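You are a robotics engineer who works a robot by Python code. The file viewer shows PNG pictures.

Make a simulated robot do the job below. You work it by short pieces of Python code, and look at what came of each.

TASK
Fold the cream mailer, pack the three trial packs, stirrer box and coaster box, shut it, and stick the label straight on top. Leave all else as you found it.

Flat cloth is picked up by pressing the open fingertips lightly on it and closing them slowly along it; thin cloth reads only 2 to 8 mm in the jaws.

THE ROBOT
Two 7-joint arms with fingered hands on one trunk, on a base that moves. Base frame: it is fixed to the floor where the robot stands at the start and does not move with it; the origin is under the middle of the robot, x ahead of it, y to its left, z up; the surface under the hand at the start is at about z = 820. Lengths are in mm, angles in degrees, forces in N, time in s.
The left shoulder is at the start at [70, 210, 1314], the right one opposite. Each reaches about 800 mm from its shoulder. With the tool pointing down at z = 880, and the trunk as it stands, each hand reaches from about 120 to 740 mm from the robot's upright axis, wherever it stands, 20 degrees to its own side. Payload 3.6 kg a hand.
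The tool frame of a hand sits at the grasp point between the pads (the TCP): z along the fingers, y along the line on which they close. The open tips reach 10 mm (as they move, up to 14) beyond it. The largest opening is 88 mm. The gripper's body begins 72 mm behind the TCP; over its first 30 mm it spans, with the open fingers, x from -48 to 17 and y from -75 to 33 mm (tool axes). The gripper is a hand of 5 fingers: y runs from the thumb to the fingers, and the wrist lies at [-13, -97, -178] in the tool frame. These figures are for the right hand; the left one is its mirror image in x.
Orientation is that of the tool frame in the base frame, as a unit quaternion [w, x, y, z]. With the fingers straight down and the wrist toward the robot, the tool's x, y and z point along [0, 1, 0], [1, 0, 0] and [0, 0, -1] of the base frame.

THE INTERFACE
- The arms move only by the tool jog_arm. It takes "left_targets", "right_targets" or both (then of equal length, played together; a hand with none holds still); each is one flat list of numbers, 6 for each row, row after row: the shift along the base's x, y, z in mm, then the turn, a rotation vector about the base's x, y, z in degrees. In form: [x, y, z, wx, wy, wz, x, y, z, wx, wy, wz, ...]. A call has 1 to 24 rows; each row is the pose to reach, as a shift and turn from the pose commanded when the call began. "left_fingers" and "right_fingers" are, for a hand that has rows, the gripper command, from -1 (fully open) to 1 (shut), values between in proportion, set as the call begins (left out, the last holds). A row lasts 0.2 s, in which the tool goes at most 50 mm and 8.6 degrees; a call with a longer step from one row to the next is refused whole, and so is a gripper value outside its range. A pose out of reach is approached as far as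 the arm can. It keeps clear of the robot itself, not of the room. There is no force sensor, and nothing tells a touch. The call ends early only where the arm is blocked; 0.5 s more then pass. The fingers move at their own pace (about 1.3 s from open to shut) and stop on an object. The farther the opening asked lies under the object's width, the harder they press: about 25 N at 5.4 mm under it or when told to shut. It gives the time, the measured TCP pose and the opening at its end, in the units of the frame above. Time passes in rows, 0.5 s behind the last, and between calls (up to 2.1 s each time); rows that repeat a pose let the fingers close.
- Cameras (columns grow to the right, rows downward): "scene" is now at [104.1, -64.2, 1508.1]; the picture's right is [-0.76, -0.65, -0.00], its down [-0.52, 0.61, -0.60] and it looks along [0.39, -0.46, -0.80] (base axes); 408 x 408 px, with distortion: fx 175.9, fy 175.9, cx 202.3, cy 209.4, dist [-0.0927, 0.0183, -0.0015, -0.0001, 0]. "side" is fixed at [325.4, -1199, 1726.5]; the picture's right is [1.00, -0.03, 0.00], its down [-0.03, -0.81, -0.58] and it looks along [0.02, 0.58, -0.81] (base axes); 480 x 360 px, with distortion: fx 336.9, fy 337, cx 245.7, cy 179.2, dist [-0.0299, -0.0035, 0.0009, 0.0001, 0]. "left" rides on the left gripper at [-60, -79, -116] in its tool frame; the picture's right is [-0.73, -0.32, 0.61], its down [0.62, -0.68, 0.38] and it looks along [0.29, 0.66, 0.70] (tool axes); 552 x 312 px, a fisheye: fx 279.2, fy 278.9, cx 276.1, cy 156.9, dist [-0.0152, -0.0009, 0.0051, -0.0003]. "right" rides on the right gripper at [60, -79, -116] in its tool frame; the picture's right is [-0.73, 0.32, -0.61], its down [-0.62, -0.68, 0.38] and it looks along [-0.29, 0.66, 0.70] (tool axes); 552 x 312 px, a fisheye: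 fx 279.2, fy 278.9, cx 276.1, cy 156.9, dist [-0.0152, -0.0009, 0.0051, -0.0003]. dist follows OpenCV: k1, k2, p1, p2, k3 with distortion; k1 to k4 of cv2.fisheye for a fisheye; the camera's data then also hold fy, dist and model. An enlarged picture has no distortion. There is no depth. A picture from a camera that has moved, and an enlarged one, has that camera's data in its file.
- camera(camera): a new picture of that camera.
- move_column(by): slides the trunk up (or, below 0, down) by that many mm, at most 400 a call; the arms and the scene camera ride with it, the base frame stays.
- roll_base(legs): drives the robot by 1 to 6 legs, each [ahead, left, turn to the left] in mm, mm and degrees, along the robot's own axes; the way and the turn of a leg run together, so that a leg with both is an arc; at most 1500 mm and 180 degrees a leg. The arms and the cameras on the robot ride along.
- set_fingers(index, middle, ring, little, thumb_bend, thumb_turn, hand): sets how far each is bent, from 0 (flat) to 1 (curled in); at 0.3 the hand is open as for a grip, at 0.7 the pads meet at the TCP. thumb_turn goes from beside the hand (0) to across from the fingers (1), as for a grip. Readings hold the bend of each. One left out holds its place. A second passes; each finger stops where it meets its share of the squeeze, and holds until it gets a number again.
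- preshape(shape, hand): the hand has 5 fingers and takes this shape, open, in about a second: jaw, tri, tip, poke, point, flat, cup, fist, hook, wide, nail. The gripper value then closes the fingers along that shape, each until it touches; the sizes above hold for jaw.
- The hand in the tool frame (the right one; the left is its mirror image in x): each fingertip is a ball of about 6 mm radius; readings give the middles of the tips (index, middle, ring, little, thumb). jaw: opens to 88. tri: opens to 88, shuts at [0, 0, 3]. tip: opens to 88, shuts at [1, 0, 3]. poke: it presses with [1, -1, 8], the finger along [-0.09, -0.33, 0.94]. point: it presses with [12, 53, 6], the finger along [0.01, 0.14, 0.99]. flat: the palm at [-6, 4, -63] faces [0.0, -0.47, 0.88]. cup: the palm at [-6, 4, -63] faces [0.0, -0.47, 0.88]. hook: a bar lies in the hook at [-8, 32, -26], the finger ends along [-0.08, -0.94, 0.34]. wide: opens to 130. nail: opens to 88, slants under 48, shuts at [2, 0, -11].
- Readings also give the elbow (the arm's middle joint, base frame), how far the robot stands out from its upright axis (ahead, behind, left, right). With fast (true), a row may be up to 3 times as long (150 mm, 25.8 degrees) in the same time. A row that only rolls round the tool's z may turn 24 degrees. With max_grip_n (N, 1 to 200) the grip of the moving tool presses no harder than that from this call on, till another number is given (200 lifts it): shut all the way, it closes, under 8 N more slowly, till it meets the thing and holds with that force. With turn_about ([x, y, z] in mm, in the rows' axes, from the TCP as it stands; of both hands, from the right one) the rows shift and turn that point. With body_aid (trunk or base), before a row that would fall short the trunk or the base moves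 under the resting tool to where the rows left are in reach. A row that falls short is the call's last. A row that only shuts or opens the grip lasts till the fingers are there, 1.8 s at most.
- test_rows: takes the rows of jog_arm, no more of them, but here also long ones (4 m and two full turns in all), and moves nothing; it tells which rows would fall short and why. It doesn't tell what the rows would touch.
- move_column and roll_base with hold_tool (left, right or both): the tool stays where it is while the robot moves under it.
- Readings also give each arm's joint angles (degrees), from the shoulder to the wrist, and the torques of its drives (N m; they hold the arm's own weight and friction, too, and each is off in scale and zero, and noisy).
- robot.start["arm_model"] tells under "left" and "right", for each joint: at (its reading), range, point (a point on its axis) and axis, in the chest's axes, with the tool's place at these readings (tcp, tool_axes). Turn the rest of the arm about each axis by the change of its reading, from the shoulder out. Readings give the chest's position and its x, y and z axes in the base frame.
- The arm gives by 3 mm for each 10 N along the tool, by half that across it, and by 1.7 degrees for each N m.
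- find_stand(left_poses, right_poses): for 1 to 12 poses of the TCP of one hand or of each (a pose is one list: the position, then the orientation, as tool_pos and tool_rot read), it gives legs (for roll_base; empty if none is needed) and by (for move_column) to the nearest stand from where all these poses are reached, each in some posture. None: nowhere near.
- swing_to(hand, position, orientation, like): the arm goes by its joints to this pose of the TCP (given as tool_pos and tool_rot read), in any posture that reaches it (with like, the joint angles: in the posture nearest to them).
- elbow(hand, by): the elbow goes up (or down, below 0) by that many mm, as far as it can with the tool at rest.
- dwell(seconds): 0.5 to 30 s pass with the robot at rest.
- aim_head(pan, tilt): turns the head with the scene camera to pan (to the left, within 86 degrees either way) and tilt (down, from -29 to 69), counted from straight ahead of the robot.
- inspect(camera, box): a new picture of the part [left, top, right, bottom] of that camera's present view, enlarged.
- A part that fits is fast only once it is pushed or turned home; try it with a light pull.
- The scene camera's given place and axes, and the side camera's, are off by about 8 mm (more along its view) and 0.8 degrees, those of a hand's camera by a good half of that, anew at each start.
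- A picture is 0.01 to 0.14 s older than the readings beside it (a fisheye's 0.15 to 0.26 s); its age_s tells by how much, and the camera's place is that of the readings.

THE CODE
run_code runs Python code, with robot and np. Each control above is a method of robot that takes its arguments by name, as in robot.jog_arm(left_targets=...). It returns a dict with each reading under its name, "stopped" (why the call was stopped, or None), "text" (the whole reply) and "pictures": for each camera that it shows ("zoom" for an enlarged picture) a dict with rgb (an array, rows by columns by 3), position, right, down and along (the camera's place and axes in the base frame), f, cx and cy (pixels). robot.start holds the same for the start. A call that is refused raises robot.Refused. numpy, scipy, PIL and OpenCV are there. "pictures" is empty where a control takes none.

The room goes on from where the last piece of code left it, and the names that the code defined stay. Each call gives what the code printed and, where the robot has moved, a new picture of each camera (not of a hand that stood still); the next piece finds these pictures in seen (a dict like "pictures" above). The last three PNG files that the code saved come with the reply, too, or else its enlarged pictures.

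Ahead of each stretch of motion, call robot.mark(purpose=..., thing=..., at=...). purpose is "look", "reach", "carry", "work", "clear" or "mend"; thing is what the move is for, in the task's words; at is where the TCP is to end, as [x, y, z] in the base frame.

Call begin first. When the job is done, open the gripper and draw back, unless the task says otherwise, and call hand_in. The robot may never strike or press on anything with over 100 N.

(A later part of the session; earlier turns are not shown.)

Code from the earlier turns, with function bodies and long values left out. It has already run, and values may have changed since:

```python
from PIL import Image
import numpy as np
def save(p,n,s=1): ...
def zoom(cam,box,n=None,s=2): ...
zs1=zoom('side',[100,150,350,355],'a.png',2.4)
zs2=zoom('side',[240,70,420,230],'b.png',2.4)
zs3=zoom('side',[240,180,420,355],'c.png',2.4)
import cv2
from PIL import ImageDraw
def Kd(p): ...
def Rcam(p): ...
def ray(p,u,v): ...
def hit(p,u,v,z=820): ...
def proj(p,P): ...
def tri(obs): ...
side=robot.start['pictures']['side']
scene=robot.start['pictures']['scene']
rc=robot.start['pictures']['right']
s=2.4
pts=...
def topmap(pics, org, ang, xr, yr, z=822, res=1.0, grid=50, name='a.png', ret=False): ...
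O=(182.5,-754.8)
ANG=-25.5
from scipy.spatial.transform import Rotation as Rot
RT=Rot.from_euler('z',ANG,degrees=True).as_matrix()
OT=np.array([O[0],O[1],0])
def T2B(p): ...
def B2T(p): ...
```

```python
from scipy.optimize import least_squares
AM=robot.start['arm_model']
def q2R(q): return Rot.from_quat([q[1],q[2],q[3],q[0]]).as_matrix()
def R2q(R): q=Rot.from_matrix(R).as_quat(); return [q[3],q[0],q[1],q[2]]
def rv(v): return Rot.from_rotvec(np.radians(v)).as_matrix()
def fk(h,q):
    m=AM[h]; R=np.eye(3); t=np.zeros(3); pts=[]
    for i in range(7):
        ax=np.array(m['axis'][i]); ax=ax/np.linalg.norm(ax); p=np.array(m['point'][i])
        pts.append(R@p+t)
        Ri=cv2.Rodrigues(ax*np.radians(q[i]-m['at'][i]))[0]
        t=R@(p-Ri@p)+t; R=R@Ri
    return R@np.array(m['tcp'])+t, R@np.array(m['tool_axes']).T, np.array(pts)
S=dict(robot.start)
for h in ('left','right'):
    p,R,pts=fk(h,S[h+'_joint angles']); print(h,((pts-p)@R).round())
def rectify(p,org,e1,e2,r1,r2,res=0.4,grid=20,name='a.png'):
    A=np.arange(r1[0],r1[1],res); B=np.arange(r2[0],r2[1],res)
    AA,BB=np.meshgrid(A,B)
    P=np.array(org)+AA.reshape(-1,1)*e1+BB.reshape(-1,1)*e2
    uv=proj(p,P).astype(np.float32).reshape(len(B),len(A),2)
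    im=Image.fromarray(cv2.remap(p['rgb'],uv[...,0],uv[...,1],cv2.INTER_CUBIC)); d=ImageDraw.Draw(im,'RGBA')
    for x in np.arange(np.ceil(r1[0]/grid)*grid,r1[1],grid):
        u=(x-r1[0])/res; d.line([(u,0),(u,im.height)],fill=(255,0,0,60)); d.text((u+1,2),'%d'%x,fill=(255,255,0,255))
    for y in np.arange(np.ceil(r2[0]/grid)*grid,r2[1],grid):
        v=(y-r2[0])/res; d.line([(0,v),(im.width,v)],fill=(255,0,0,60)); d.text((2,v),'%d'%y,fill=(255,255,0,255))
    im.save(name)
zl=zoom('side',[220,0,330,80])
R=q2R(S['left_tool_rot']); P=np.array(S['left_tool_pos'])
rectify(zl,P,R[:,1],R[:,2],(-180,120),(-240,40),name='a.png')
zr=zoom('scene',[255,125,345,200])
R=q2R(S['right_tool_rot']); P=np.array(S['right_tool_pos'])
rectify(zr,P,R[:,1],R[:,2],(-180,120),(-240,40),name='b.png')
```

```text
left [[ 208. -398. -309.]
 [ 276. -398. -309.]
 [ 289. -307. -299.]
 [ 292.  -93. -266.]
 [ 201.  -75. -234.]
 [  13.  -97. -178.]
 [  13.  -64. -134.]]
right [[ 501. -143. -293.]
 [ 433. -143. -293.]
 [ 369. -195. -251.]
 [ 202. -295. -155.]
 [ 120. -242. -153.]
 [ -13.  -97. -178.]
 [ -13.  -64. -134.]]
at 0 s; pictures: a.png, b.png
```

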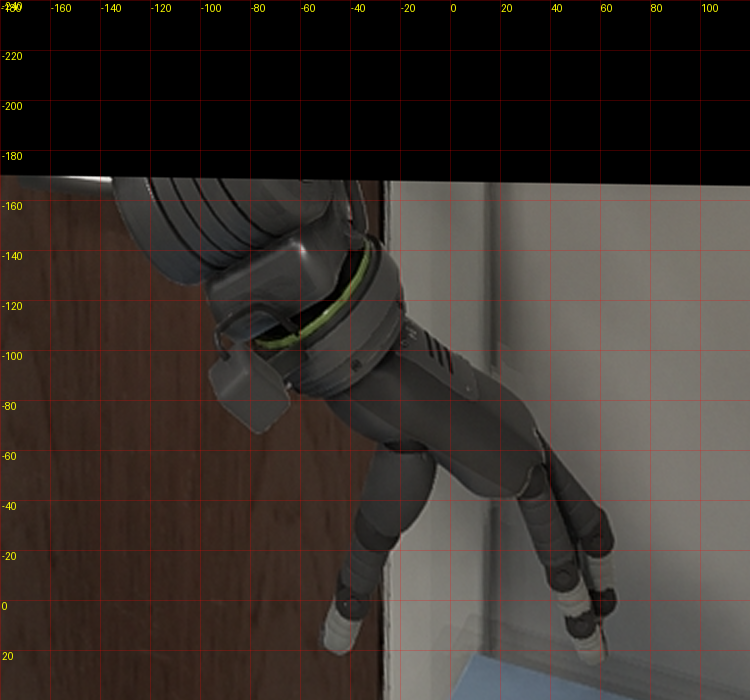

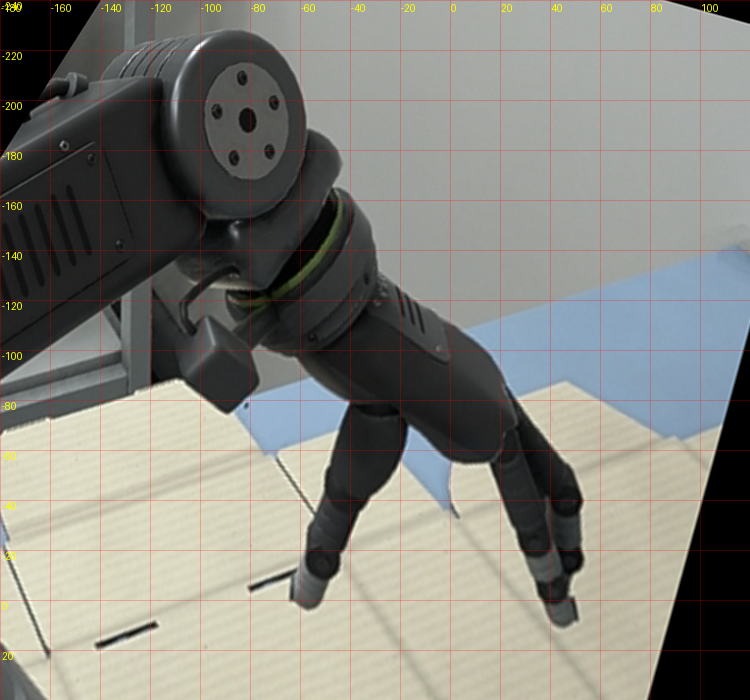

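```python
def fkJ(h,q):
    m=AM[h]; R=np.eye(3); t=np.zeros(3); pts=[]; axs=[]
    for i in range(7):
        ax=AX[h][i]; p=PT[h][i]
        pts.append(R@p+t); axs.append(R@ax)
        Ri=cv2.Rodrigues(ax*np.radians(q[i]-m['at'][i]))[0]
        t=R@(p-Ri@p)+t; R=R@Ri
    P=R@TC[h]+t; pts=np.array(pts); axs=np.array(axs)
    J=np.vstack([np.cross(axs,P-pts).T,axs.T*200])*np.pi/180
    return P,R@TA[h],pts,J
AX={h:[np.array(a)/np.linalg.norm(a) for a in AM[h]['axis']] for h in AM}
PT={h:np.array(AM[h]['point']) for h in AM}; TC={h:np.array(AM[h]['tcp']) for h in AM}
TA={h:Rot.from_matrix(np.array(AM[h]['tool_axes']).T).as_matrix() for h in AM}
RG={h:np.array(AM[h]['range']) for h in AM}
def ik(h,P,R,q0,it=60,center=0.15):
    q=np.array(q0,float); lo,hi=RG[h].T; mid=(lo+hi)/2; hw=(hi-lo)/2
    for k in range(it):
        p,r,pts,J=fkJ(h,q)
        e=np.r_[P-p,cv2.Rodrigues(R@r.T)[0].ravel()*200]
        n=np.linalg.norm(e)
        if n>80: e*=80/n
        Ji=J.T@np.linalg.inv(J@J.T+0.05*np.eye(6))
        u=(q-mid)/hw
        dq=Ji@e
        if k<it-8: dq=dq+(np.eye(7)-Ji@J)@(-center*60*u**5)
        q=np.clip(q+np.clip(dq,-15,15),lo,hi)
        if n<0.2 and np.abs(dq).max()<0.1: break
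    p,r,pts,J=fkJ(h,q)
    err=np.linalg.norm(np.r_[P-p,cv2.Rodrigues(R@r.T)[0].ravel()*200])
    return q,err,float(np.min(hw-np.abs(q-mid))),pts
RD=np.array([[0,1,0],[1,0,0],[0,0,-1.]]).T   # fingers down, wrist to robot
def Rz(a): return rv([0,0,a])
def Ry(a): return rv([0,a,0])
def Rx(a): return rv([a,0,0])
def ori(yaw=0,pitch=0,roll=0):
    # pitch>0 swings the tool's z forward (up); roll about the forward axis
    return Rz(yaw)@Ry(-pitch)@Rx(roll)@RD
# flat finger dir (0,.8,.6): 37 deg below horizontal at pitch 0
TIP=np.array([12,90,-16.])
def ptip(tip,yaw,down,roll=0):
    R=Rz(yaw)@Ry(down)@Rx(roll)@Ry(-37)@RD
    return np.array(tip,float)-R@TIP,R
tasks=[('lid0',ptip((236,-112,805),80,20)),('lid60',ptip((165,-95,950),80,25)),('lid120',ptip((15,-95,955),80,25)),
('fw0',ptip((-143,-100,805),55,20)),('fw120',ptip((-65,-100,875),55,30)),
('earF',ptip((-95,-185,860),70,55)),('earB',ptip((95,-185,860),80,55)),('earB2',ptip((30,-120,860),80,55)),
('side0',ptip((0,-271,805),70,15)),('side90',ptip((0,-140,960),80,25)),('jaw',(np.array([0,-126,860.]),ori(90)))]
Q0={'right':[20,25,20,90,0,0,0],'left':[20,25,-20,90,0,0,0]}
def evalstand(st,tasks,h,verbose=False):
    x,y,hd,zc=st; Rb=Rz(hd); c=np.array([x,y,zc]); q=Q0[h]; out=[]
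    for n,(P,R) in tasks:
        q,e,mg,pts=ik(h,Rb.T@(P-c),Rb.T@R,q,40)
        out.append(mg if e<2 else -e)
        if verbose: print(n,q.round(),round(e,1),round(mg),'elbow',(Rb@pts[3]+c).round())
    return out
import itertools,time
res=[];t0=time.time()
for st in itertools.product([-400,-340],[-100,-200,-300],[0,20,40],[1100,1170,1240]):
    o=evalstand(st,tasks,'right'); l=evalstand(st,[('h',(np.array([0,30,830.]),ori(-10)))],'left')
    res.append((min(o+l),st,np.round(o),np.round(l)))
for r in sorted(res,key=lambda r:-r[0])[:14]: print(r)
print(time.time()-t0)
```

```text
(1.7232753006621238, (-340, -200, 0, 1240), array([15., 23., 12., 25.,  9.,  2., 24., 20., 37., 15., 34.]), array([12.]))
(0.11418561706031483, (-340, -300, 20, 1240), array([28., 14., 15., 27., 11.,  0., 24., 19., 33.,  7., 30.]), array([28.]))
(np.float64(-3.48569705532425), (-400, -300, 20, 1240), array([-3., 19., 19., 25., 12.,  7., 25., 21., 40., 17., 34.]), array([28.]))
(np.float64(-8.457365122166902), (-400, -300, 20, 1170), array([25., 10., 15., 16., -8.,  0., 22., 20., 25., 11., 29.]), array([22.]))
(np.float64(-12.24643004297646), (-400, -200, 20, 1240), array([ 29.,  31.,   6.,  23.,   5., -12.,  23.,  21.,  45.,  13.,  30.]), array([17.]))
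(np.float64(-14.952273859918362), (-340, -300, 0, 1170), array([ 23.,  35.,  24.,  21., -15.,   6.,  24.,  22.,  26.,  16.,  30.]), array([9.]))
(np.float64(-16.9701890483451), (-340, -100, 0, 1240), array([ 22.,  39.,   1.,  21.,   3., -17.,  22.,  21.,  35.,  15.,  25.]), array([10.]))
(np.float64(-19.81919911714371), (-400, -200, 0, 1100), array([ 23.,  24.,  24.,  -6., -20.,  -4.,  18.,  21.,  27.,  18.,  27.]), array([4.]))
(np.float64(-20.789860621156617), (-400, -200, 0, 1170), array([-21.,  33.,  10.,  12.,   5.,   3.,  21.,  22.,  24.,   4.,   3.]), array([11.]))
(np.float64(-25.02177292463944), (-400, -100, 0, 1170), array([-13.,  39.,  23.,   8., -12., -18.,  16.,   5.,  45.,  21.,  16.]), array([-25.]))
(np.float64(-32.04530403243822), (-400, -300, 40, 1240), array([ 54.,   3.,  11.,  21.,   6., -32.,  26.,  19.,  26.,   5.,  26.]), array([28.]))
(np.float64(-32.59488692013796), (-400, -300, 20, 1100), array([ 38.,  30.,  15.,   4., -20., -33.,  18.,  19.,  13.,   8.,  28.]), array([19.]))
(np.float64(-40.87847283333565), (-340, -300, 20, 1170), array([ 50.,  37.,   8.,  17.,   2., -41.,  21.,  19.,  18.,   0.,  26.]), array([20.]))
(np.float64(-43.53893054876321), (-340, -300, 40, 1240), array([ 52.,  28.,   2.,  23.,   5., -44.,  17.,  13.,  31., -36.,  18.]), array([27.]))
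13.321545362472534
at 0 s; pictures: none, as the robot has not moved
```

```python
def zoomc(cam,box,n=None,s=2):
    p=zoom(cam,box,n,s); p['cam']=cam; return p
V0=dict(side=zoomc('side',[100,150,350,355]),scene=zoomc('scene',[210,140,335,240],'a.png',2.4),right=robot.camera(camera='right')['pictures']['right'])
V0['right']['cam']='right'
V0['sideR']=zoomc('side',[170,125,240,185],'b.png',2)
V0['sideL']=zoomc('side',[240,0,310,60],'c.png',2)
S0=dict(robot.start)
def tips(S,h): return np.array(S[h+'_tool_pos'])+np.array(S[h+'_fingertips'])@q2R(S[h+'_tool_rot']).T
def overlay(p,P,name,s=2,lines=None):
    im=Image.fromarray(p['rgb']); im=im.resize((int(im.width*s),int(im.height*s)),Image.LANCZOS); d=ImageDraw.Draw(im)
    if P is not None:
      for u,v in (proj(p,P)+.5)*s-.5: d.ellipse([u-3,v-3,u+3,v+3],outline=(255,0,0))
    for L in lines or []:
        uv=(proj(p,L)+.5)*s-.5
        if np.abs(uv).max()<5000: d.line([tuple(x) for x in uv],fill=(255,0,0))
    im.save(name)
overlay(V0['scene'],tips(S0,'right'),'a.png',2.4); overlay(V0['sideR'],tips(S0,'right'),'b.png'); overlay(V0['sideL'],tips(S0,'left'),'c.png')
```

```text
at 0 s; pictures: a.png, b.png, c.png
```

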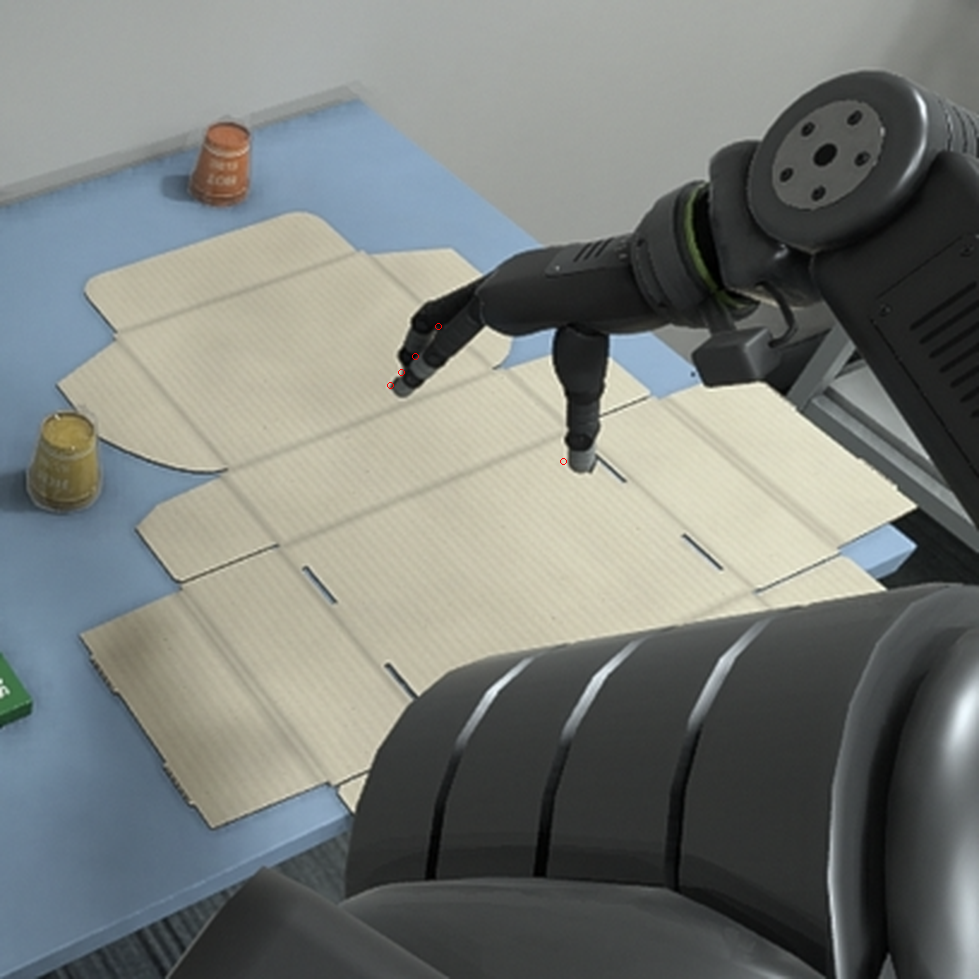

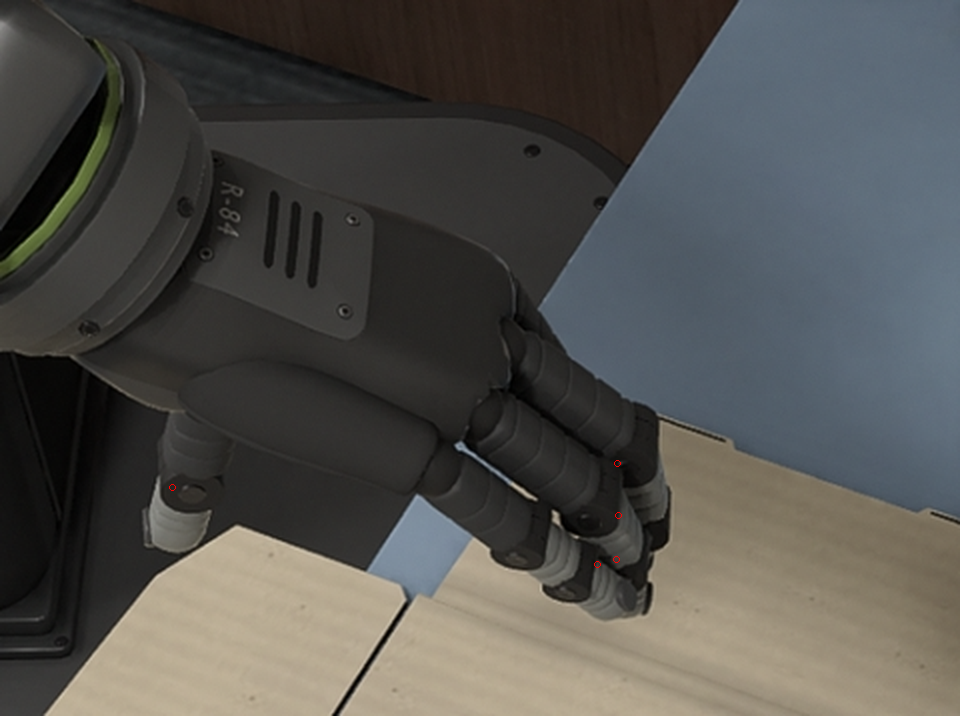

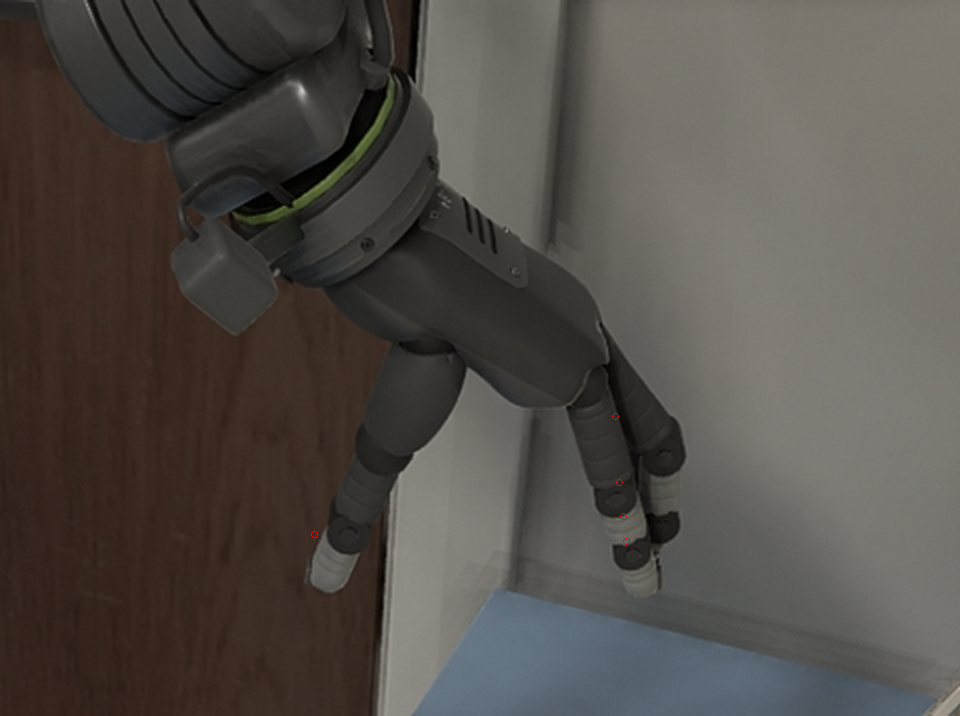

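```python
za=zoomc('side',[130,290,230,360],'a.png',2)
zb=zoomc('scene',[270,150,370,215],'b.png',2)
zc=zoomc('scene',[60,270,180,370],'c.png',2)
print(B2T(hit(scene,146,316,30)).round(),B2T(hit(scene,137,330,0)).round())
for z in (200,300,400): print(z,hit(V0['sideR'],530/2,110/2,z).round(),hit(V0['sideR'],625/2,165/2,z).round(),hit(V0['sideR'],70/2,650/2,z).round(),hit(side,143,190,z).round(),hit(side,150,200,z).round())
```

```text
[-96. 927.  30.] [-157. 1021.    0.]
200 [147. 241. 200.] [197. 201. 200.] [-57. -95. 200.] [-202. -162.  200.] [-155. -227.  200.]
300 [159. 147. 300.] [205. 110. 300.] [ -32. -168.  300.] [-167. -229.  300.] [-123. -291.  300.]
400 [171.  53. 400.] [214.  18. 400.] [  -7. -240.  400.] [-133. -297.  400.] [ -92. -355.  400.]
at 0 s; pictures: a.png, b.png, c.png
```

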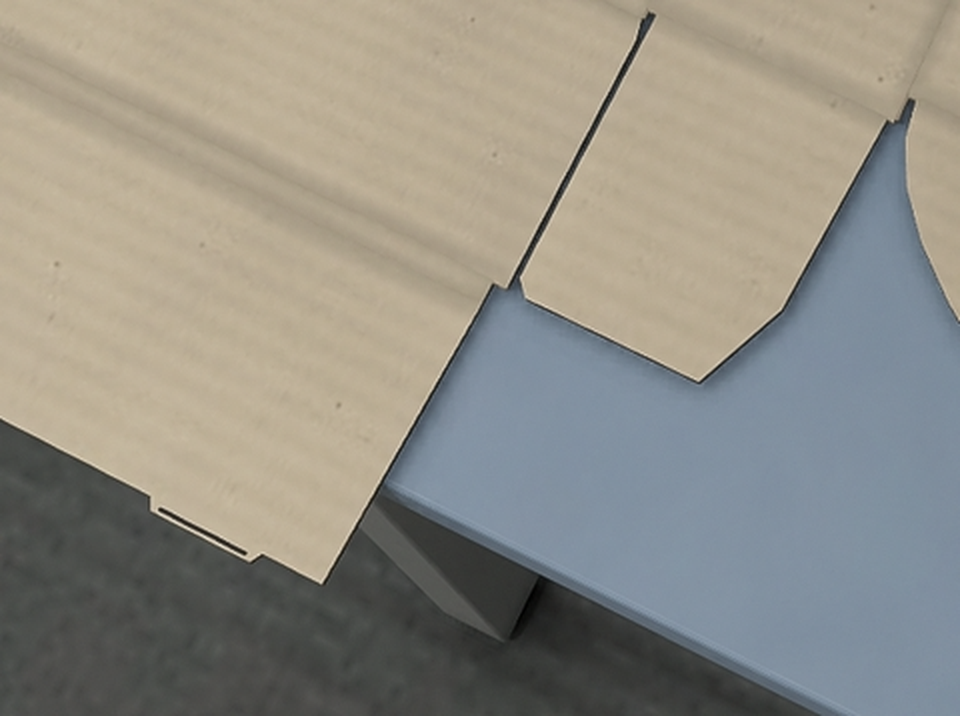

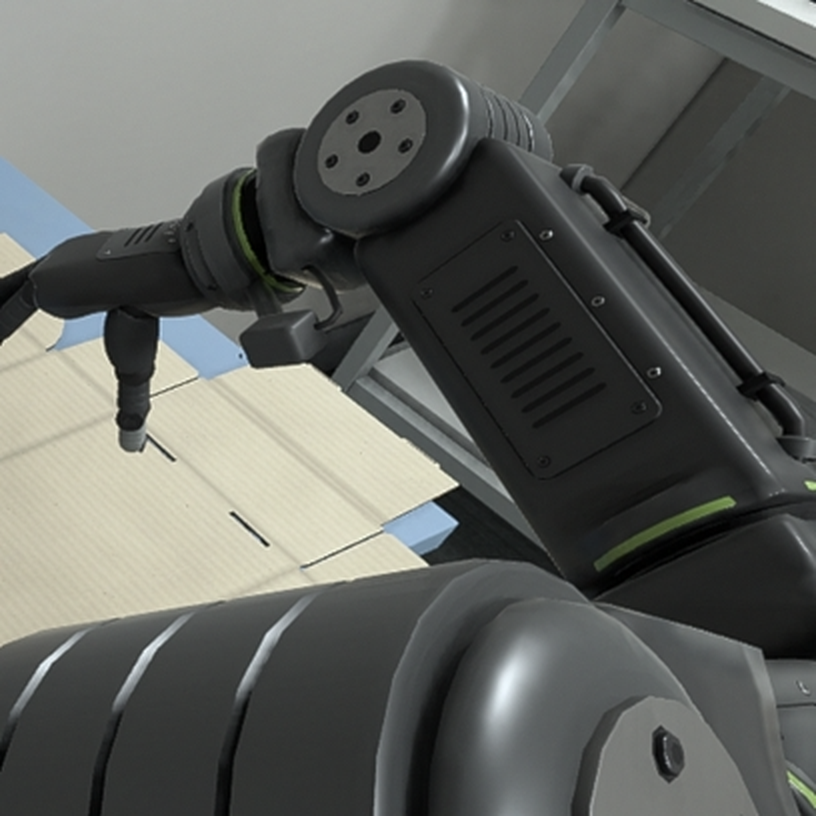

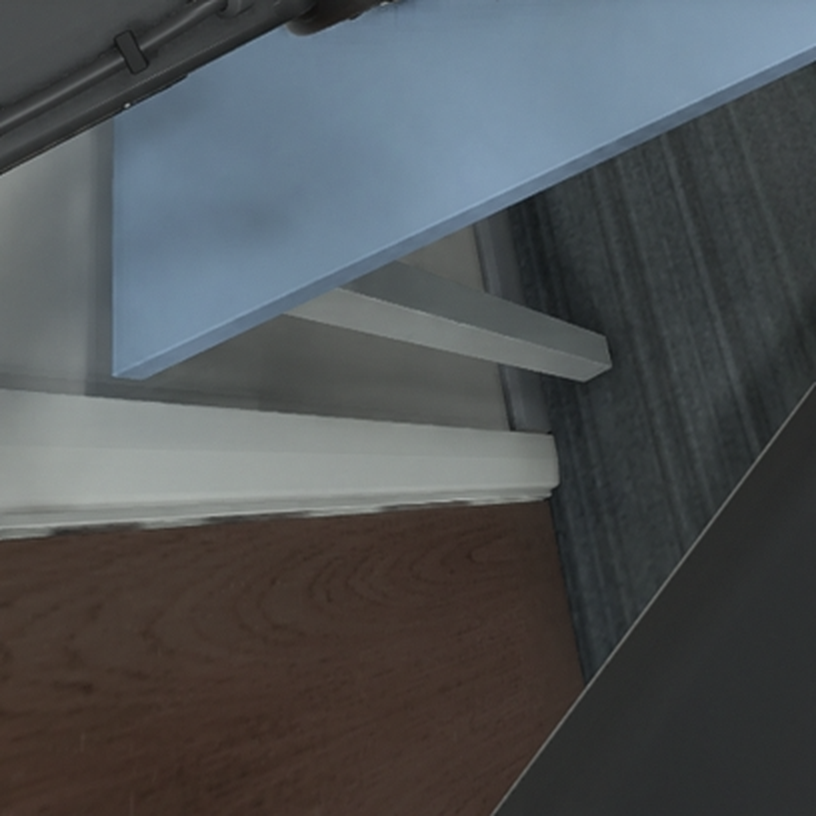

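```python
def upd(r):
    global S
    for k,v in r.items():
        if k not in('pictures',): S[k]=v
    if r.get('stopped'): print('STOPPED',r['stopped'])
    return r
def stand():
    x,y,h=S['robot x, y, heading']; p=B2T([x,y,0]); return round(p[0],1),round(p[1],1),round(h-ANG,1)
def leg_to(a,b,hd):
    a0,b0,h0=stand(); d=Rz(-h0)@np.array([a-a0,b-b0,0]); th=hd-h0
    k=1 if abs(th)<1e-3 else np.radians(th)/2/np.sin(np.radians(th)/2)
    d=Rz(-th/2)@d*k; return [float(d[0]),float(d[1]),float(th)]
robot.mark(purpose='reach',thing='cream mailer',at=T2B([50,-200,1004]).tolist())
upd(robot.roll_base(legs=[leg_to(-590,250,14)])); print(stand())
upd(robot.roll_base(legs=[leg_to(-405,-230,10)])); print(stand())
r=upd(robot.aim_head(pan=0,tilt=55)); print(r['text'])
```

```text
(np.float64(-592.2), np.float64(255.8), 13.8)
(np.float64(-403.1), np.float64(-233.6), 10.1)
t: 8.0
left_tool_pos: [152.2, -985.5, 1003.6]
left_tool_rot: [-0.001, 0.796, 0.605, 0.0]
left_width: 87.8
left_shape: jaw
left_bend: [0.3, 0.3, 0.3, 0.3, 0.3, 0.97]
left_fingertips: [[-4.8, 49.4, 2.5], [9.0, 49.8, 2.6], [23.8, 49.7, -0.2], [35.9, 48.1, -15.5], [0.1, -49.7, 1.3]]
left_joint angles: [83.5, 8.1, -107.5, 102.2, 42.2, -80.8, 105.2]
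left_joint torques: [16.02, 0.36, 4.56, 0.68, -0.42, 0.12, -0.06]
left_elbow: [140.1, -675.0, 1269.0]
right_tool_pos: [-248.4, -1472.3, 1019.8]
right_tool_rot: [-0.001, 0.797, 0.604, 0.0]
right_width: 87.7
right_shape: jaw
right_bend: [0.3, 0.3, 0.3, 0.3, 0.3, 0.97]
right_fingertips: [[5.2, 49.7, 1.7], [-9.3, 50.2, 2.1], [-23.2, 50.1, -0.2], [-35.8, 47.3, -15.4], [0.6, -49.3, 0.5]]
right_joint angles: [-50.7, 43.5, 68.3, 90.5, 88.0, -69.9, -45.2]
right_joint torques: [-1.87, 8.82, 8.47, 2.45, 0.29, 0.45, 0.01]
right_elbow: [-476.9, -1194.9, 1177.5]
trunk travel left (down, up): [-850.0, 90.0]
robot x, y, heading: [-281.9, -792.1, -15.4]
stands out: [533.0, 267.0, 284.0, 709.0]
chest position: [-280.1, -795.0, 1313.8]
chest axes: [[0.963, -0.2696, -0.0015], [0.2696, 0.963, 0.002], [0.0009, -0.0024, 1.0]]
head pan, tilt: [0.0, 55.1]
at 8 s; pictures: scene, right, left, side
```

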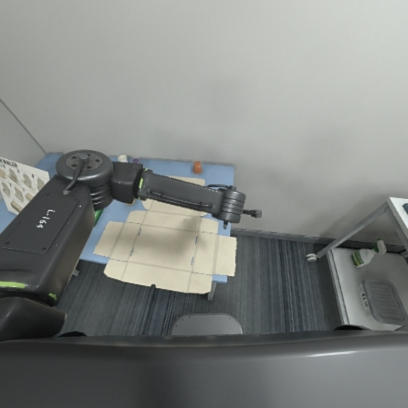

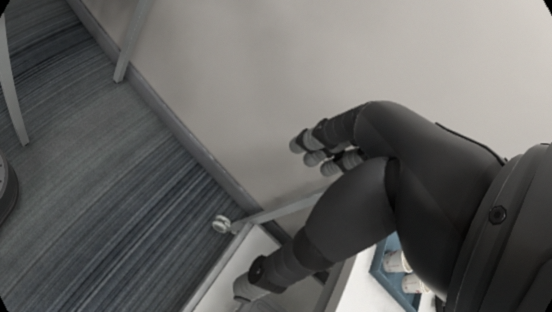

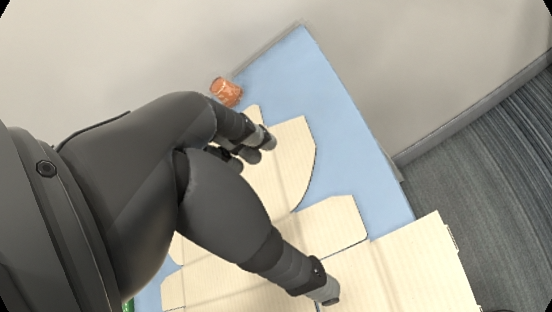

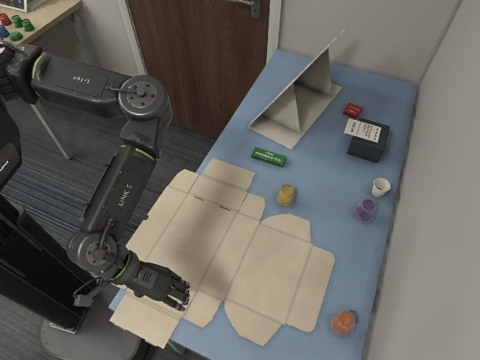

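```python
def cam(c):
    p=robot.camera(camera=c)['pictures'][c]; p['cam']=c; return p
S1=dict(S)
V1=dict(scene=zoomc('scene',[85,155,245,300]),left=cam('left'),sceneL=zoomc('scene',[195,175,270,250]),sideL=zoomc('side',[130,250,210,320]))
overlay(V1['sceneL'],tips(S1,'left'),'a.png'); overlay(V1['sideL'],tips(S1,'left'),'b.png')
ims=[topmap([p],O,ANG,(-200,450),(-330,330),res=1,ret=True) for p in (V0['scene'],V0['right'],V1['scene'],V1['left'])]
Image.fromarray(np.vstack([np.hstack(ims[:2]),np.hstack(ims[2:])])).save('c.png')
```

```text
at 8 s; pictures: a.png, b.png, c.png
```

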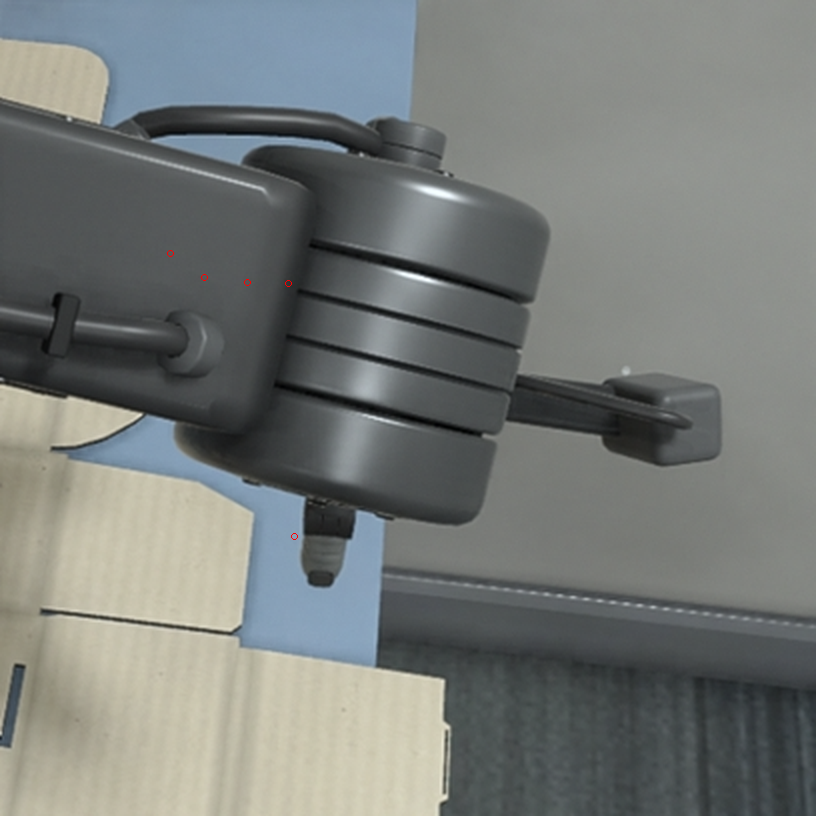

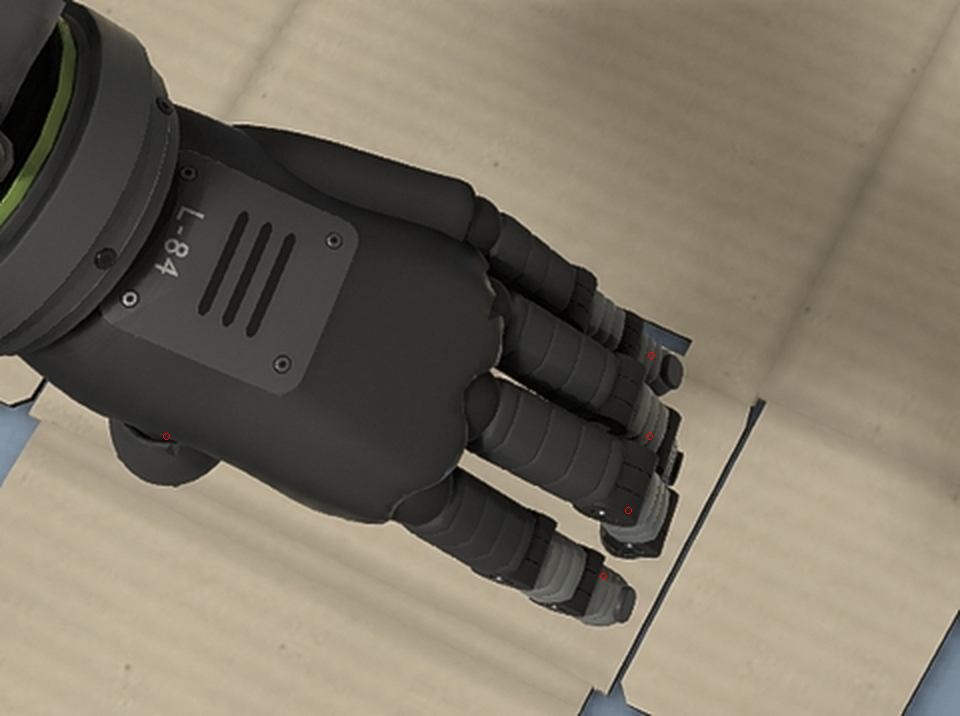

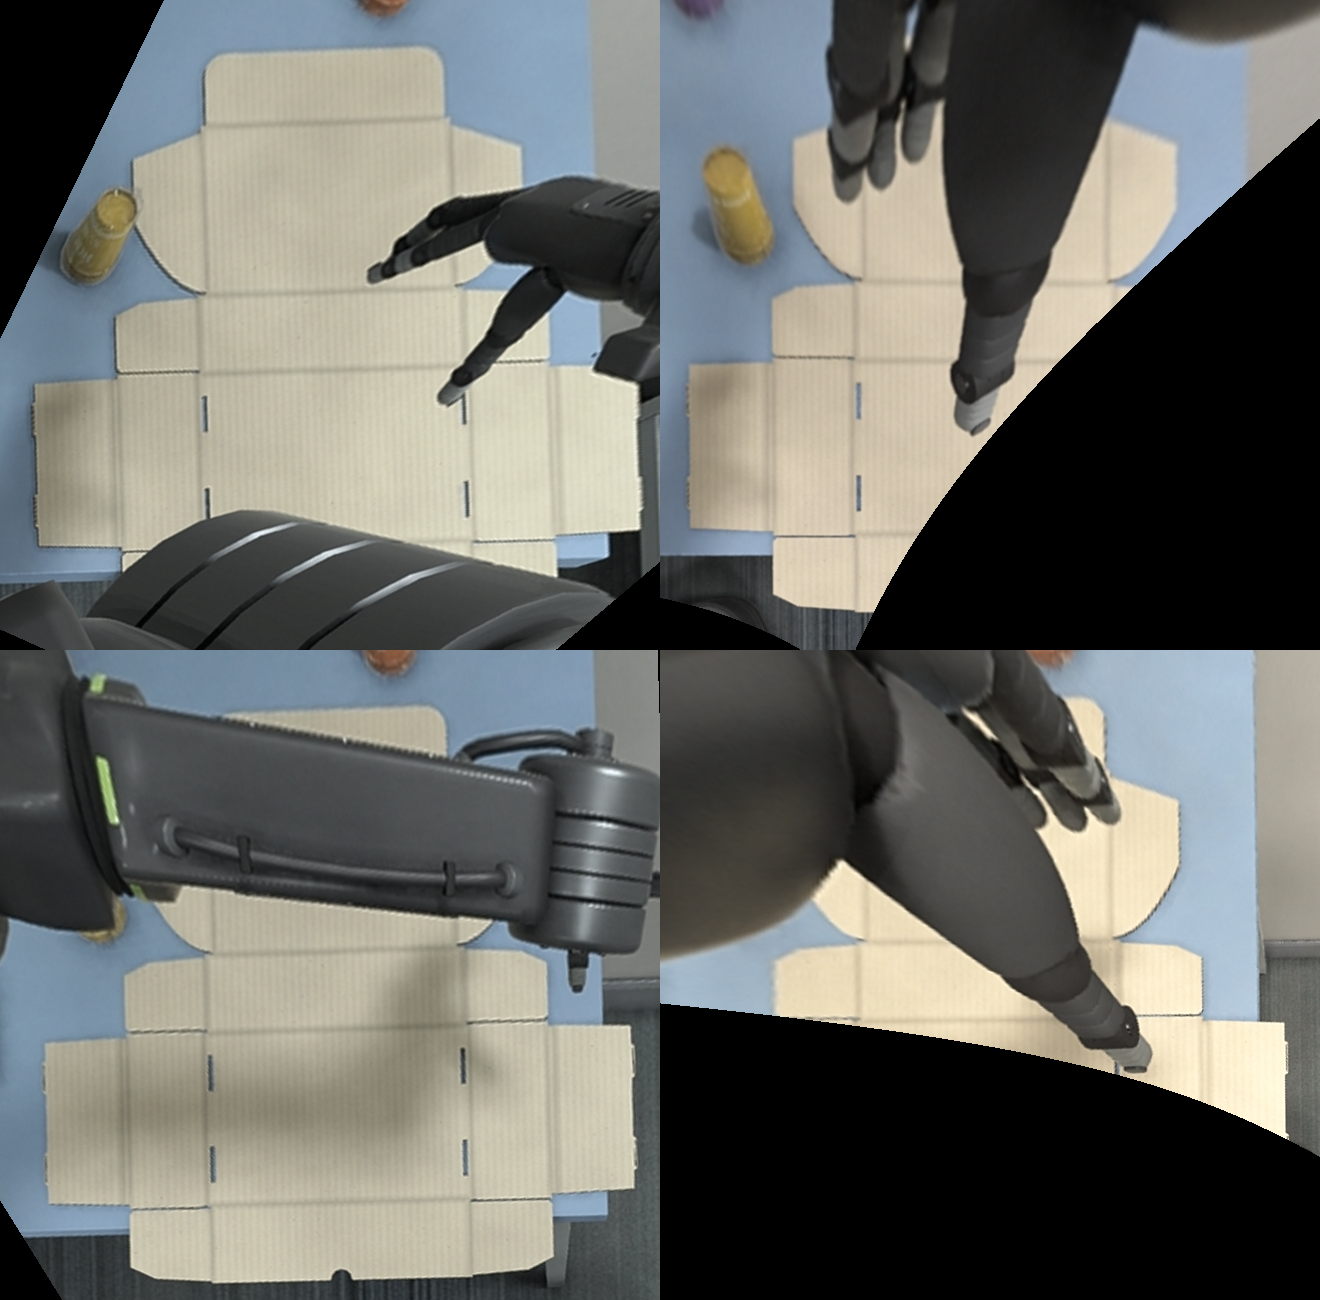

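```python
CAL={c:np.zeros(6) for c in('scene','side','left','right')}
def cor(p,c=None):
    c=CAL[p['cam']] if c is None else c
    q=dict(p); R=Rcam(p); U,_,Vt=np.linalg.svd(R); R=U@Vt
    q['position']=np.array(p['position'])+R@c[:3]; R=R@cv2.Rodrigues(np.radians(c[3:]))[0]
    q['right'],q['down'],q['along']=R.T; return q
feats=[(45,126),(-46,126),(45,-126),(-46,-126),(88,209),(88,-210),(-89,209),(-89,-210),(164,125),(164,-125),(81,291),(80,-292),(-81,291),(-82,-292),
(301,189),(301,-190),(329,120),(329,-120),(397,-110),(397,110),(150,205),(150,-206),(-152,205),(-152,-206),(-158,0),(88,133),(88,-133),(-89,133),(-89,-133)]
def chan(im):
    im=im.astype(np.float32); g=im.mean(2); return cv2.GaussianBlur((im[...,0]-im[...,2])/(g+20)*1.5+np.log(g+20)*0.5,(0,0),1.2)
res=0.5; XR=(-220,470); YR=(-340,340)
sideF=dict(side); sideF['cam']='side'
def match(ref,p,zz=822,rad=22,thr=0.85):
    A=chan(topmap([cor(ref)],O,ANG,XR,YR,z=zz,res=res,ret=True)); Bm=chan(topmap([cor(p)],O,ANG,XR,YR,z=zz,res=res,ret=True)); out={}
    for i,(a,b) in enumerate(feats):
        P=hit(cor(ref),*FUV[i],zz); a,b,_=B2T(P)
        v=int(round((XR[1]-a)/res)); u=int(round((YR[1]-b)/res)); w=44 if i<4 else 30; s=int(rad/res)
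        if min(u,v)-w-s<0: continue
        t=A[v-w:v+w,u-w:u+w]; im=Bm[v-w-s:v+w+s,u-w-s:u+w+s]
        m=cv2.matchTemplate(im,t,cv2.TM_CCOEFF_NORMED); _,mx,_,(x,y)=cv2.minMaxLoc(m)
        if mx>thr and 0<x<2*s and 0<y<2*s:
            out[i]=(proj(cor(p),T2B([a-(y-s)*res,b-(x-s)*res,zz]))[0],round(mx,2),(-(y-s)*res,-(x-s)*res))
    return out
ref=V0['side']; FUV=[proj(ref,T2B([a,b,822]))[0] for a,b in feats]
views=[V0['scene'],V0['right'],V1['scene'],V1['left']]
def px(u,v,s): return np.array([(u+.5)/s-.5,(v+.5)/s-.5])
KN=[(V0['scene'],tips(S0,'right')[4],px(581,459,2.4)),(V0['scene'],tips(S0,'right')[0],px(402,387,2.4)),
(V0['sideR'],tips(S0,'right')[4],px(176,528,2)),(V0['sideR'],tips(S0,'right')[2],px(616,594,2)),
(V0['sideL'],tips(S0,'left')[4],px(328,573,2)),(V0['sideL'],tips(S0,'left')[0],px(642,579,2)),
(V1['sceneL'],tips(S1,'left')[4],px(321,564,2)),(V1['sideL'],tips(S1,'left')[0],px(607,600,2)),(V1['sideL'],tips(S1,'left')[3],px(657,375,2)),
(V1['left'],tips(S1,'left')[4],np.array([326,291.])),(V0['right'],tips(S0,'right')[4],np.array([246,288.]))]
def bundle(OBS):
    cams=list(CAL)
    def f(x):
        C={c:x[6*i:6*i+6] for i,c in enumerate(cams)}; z=x[24]; Pf=T2B(np.c_[x[25:].reshape(-1,2),np.full(len(feats),z)]); r=[]
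        for p,ids,uv in OBS:
            q=cor(p,C[p['cam']]); d=np.linalg.norm(Pf[ids]-q['position'],axis=1)[:,None]
            r.append(((proj(q,Pf[ids])-uv)*d/p['f']/0.6).ravel())
        for p,P,uv in KN:
            q=cor(p,C[p['cam']]); r.append((proj(q,P)[0]-uv)*np.linalg.norm(P-q['position'])/p['f']/1.2)
        for c in cams:
            k=1 if c in('scene','side') else .55; r.append(C[c]/(k*np.array([5,5,8,.5,.5,.5])))
        r.append([(z-823)/10]); return np.concatenate(r)
    x0=np.r_[np.concatenate([CAL[c] for c in cams]),822,np.array(feats,float).ravel()]
    so=least_squares(f,x0,loss='soft_l1'); x=so.x
    for i,c in enumerate(cams): CAL[c]=x[6*i:6*i+6]
    cov=np.linalg.inv(so.jac.T@so.jac)
    print('z',x[24].round(1),'+-',np.sqrt(cov[24,24]).round(1),'rms',np.sqrt((so.fun**2).mean()).round(2),{c:CAL[c].round(2) for c in CAL}); print(so.fun[-25-2*len(KN):-25].round(1))
    return x[24],x[25:].reshape(-1,2)
zz=822
for it,rad in enumerate((22,6,4)):
    OBS=[(ref,list(range(len(feats))),np.array(FUV))]
    for p in views:
        m=match(ref,p,zz,rad); ids=list(m); OBS.append((p,ids,np.array([m[i][0] for i in ids])))
        if it==2: print(p['cam'],{i:m[i][2] for i in ids})
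    zz,FP=bundle(OBS)
print(FP.round(1).tolist())
```

```text
z 823.2 +- 0.8 rms 0.63 {'scene': array([-5.66, -6.05,  5.97,  0.15, -0.1 ,  1.28]), 'side': array([-1.18, -2.99, -3.5 ,  0.26,  0.02, -0.35]), 'left': array([-4.49,  1.06,  3.04,  0.03,  0.08,  0.14]), 'right': array([-3.54, -0.84, -4.71, -0.4 , -0.28, -0.5 ])}
[-1.3  0.8 -0.4  0.   0.8 -2.5  1.2 -0.8 -0.6 -0.7 -1.6  0.1  0.5 -1.8
 -0.9 -0.2 -1.1  0.6  0.4 -1.5 -0.8 -1.9]
z 823.3 +- 0.8 rms 0.59 {'scene': array([-5.63, -5.81,  6.03,  0.17, -0.11,  1.28]), 'side': array([-1.01, -3.44, -3.54,  0.24,  0.01, -0.37]), 'left': array([-4.16,  1.25,  3.1 ,  0.06,  0.03,  0.13]), 'right': array([-3.26, -1.31, -4.69, -0.44, -0.32, -0.58])}
[-1.3  0.7 -0.4  0.   0.8 -2.4  1.2 -0.7 -0.4 -0.7 -1.4  0.1  0.5 -1.8
 -1.  -0.1 -1.2  0.8  0.2 -1.5 -1.  -1.7]
scene {0: (0.0, 0.0), 3: (-0.5, 0.0), 4: (0.0, 0.0), 5: (0.0, 0.0), 6: (0.5, 1.5), 7: (0.0, 0.0), 8: (0.0, 0.0), 9: (-0.5, 1.5), 10: (0.0, -0.5), 13: (0.0, -0.5), 14: (0.0, -0.5), 15: (0.5, 0.0), 16: (0.0, 0.0), 17: (-0.5, 0.5), 18: (0.5, 0.0), 19: (0.0, -0.5), 20: (0.0, -0.5), 25: (0.0, 0.0), 28: (0.0, -0.5)}
right {0: (0.0, 0.0), 1: (0.0, 0.0), 4: (0.0, 0.0), 6: (0.0, 0.0), 8: (-0.5, 0.0), 9: (-1.0, 2.0), 10: (0.5, 0.0), 14: (0.5, 0.0), 15: (0.5, -1.0), 20: (0.0, 0.0), 22: (0.5, 0.5), 25: (-0.5, -0.5), 27: (0.0, 0.0)}
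scene {0: (-0.5, 0.0), 1: (0.5, 0.0), 2: (-0.5, 0.0), 3: (-0.5, 0.0), 4: (0.0, 0.0), 5: (0.0, 0.0), 6: (0.0, 0.0), 7: (0.0, 0.0), 8: (0.0, 0.0), 9: (-0.5, 0.5), 10: (0.5, 0.0), 11: (0.0, 0.0), 13: (-0.5, 0.0), 18: (0.5, 0.5), 20: (0.0, 0.0), 21: (0.0, 0.0), 22: (0.5, 0.5), 23: (0.5, -0.5), 24: (0.0, 0.0), 25: (-0.5, -0.5), 27: (0.0, 0.0), 28: (0.0, 0.0)}
left {5: (0.5, -0.5), 8: (0.0, -0.5), 9: (-0.5, 0.0), 11: (0.0, 0.0), 15: (0.0, 0.0), 18: (0.0, 0.5), 20: (0.0, 1.0), 21: (0.0, -0.5)}
z 823.2 +- 0.8 rms 0.59 {'scene': array([-5.52, -6.01,  6.09,  0.15, -0.11,  1.28]), 'side': array([-1.11, -3.8 , -3.6 ,  0.22,  0.01, -0.39]), 'left': array([-4.5 ,  1.19,  3.12,  0.05,  0.07,  0.13]), 'right': array([-3.41, -1.22, -4.46, -0.43, -0.31, -0.6 ])}
[-1.3  0.8 -0.4  0.   0.8 -2.4  1.2 -0.6 -0.3 -0.8 -1.3  0.1  0.5 -1.8
 -1.  -0.1 -1.1  0.8  0.4 -1.5 -0.9 -1.7]
[[41.2, 132.7], [-50.0, 132.1], [42.9, -121.2], [-48.6, -121.7], [84.0, 216.7], [87.0, -205.5], [-93.9, 215.8], [-90.7, -206.4], [161.0, 132.4], [162.4, -118.8], [76.6, 299.4], [79.4, -287.8], [-86.7, 298.5], [-83.3, -288.8], [298.6, 197.8], [300.8, -184.1], [327.1, 128.5], [328.3, -113.4], [396.9, -102.8], [395.6, 118.6], [146.4, 213.1], [149.1, -201.2], [-156.9, 211.5], [-153.7, -203.0], [-161.7, 4.4], [84.3, 139.8], [86.3, -128.0], [-93.4, 138.9], [-91.4, -129.2]]
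at 8 s; pictures: none, as the robot has not moved
```

```python
F=np.array(feats,float); Fc=F-F.mean(0); Gc=FP-FP.mean(0)
th=np.degrees(np.arctan2((Fc[:,0]*Gc[:,1]-Fc[:,1]*Gc[:,0]).sum(),(Fc*Gc).sum()))
c=FP.mean(0)-Rz(th)[:2,:2]@F.mean(0)+np.array([-0.7,0]); print(th,c)
O=tuple(T2B([c[0],c[1],0])[:2]); ANG=ANG+th; RT=Rz(ANG); OT=np.array([O[0],O[1],0]); print(O,ANG)
zz1=zoomc('side',[160,140,270,230]); zz2=zoomc('side',[220,200,345,350])
topmap([cor(ref),cor(zz1)],O,ANG,(-180,180),(0,320),z=823,res=0.3,grid=20,name='a.png')
topmap([cor(ref),cor(zz2)],O,ANG,(60,420),(-290,30),z=823,res=0.3,grid=20,name='b.png')
for p in (zs2,zs3): p['cam']='side'
topmap([cor(sideF),cor(ref),cor(zs2),cor(zs3)],O,ANG,(-200,600),(-350,900),z=820,res=1,name='c.png')
print(stand())
```

```text
0.3669056161929008 [-3.28135154  5.54595234]
(np.float64(181.9258944104853), np.float64(-748.3816467831891)) -25.133094383807098
(np.float64(-401.3), np.float64(-236.6), np.float64(9.7))
at 8 s; pictures: a.png, b.png, c.png
```

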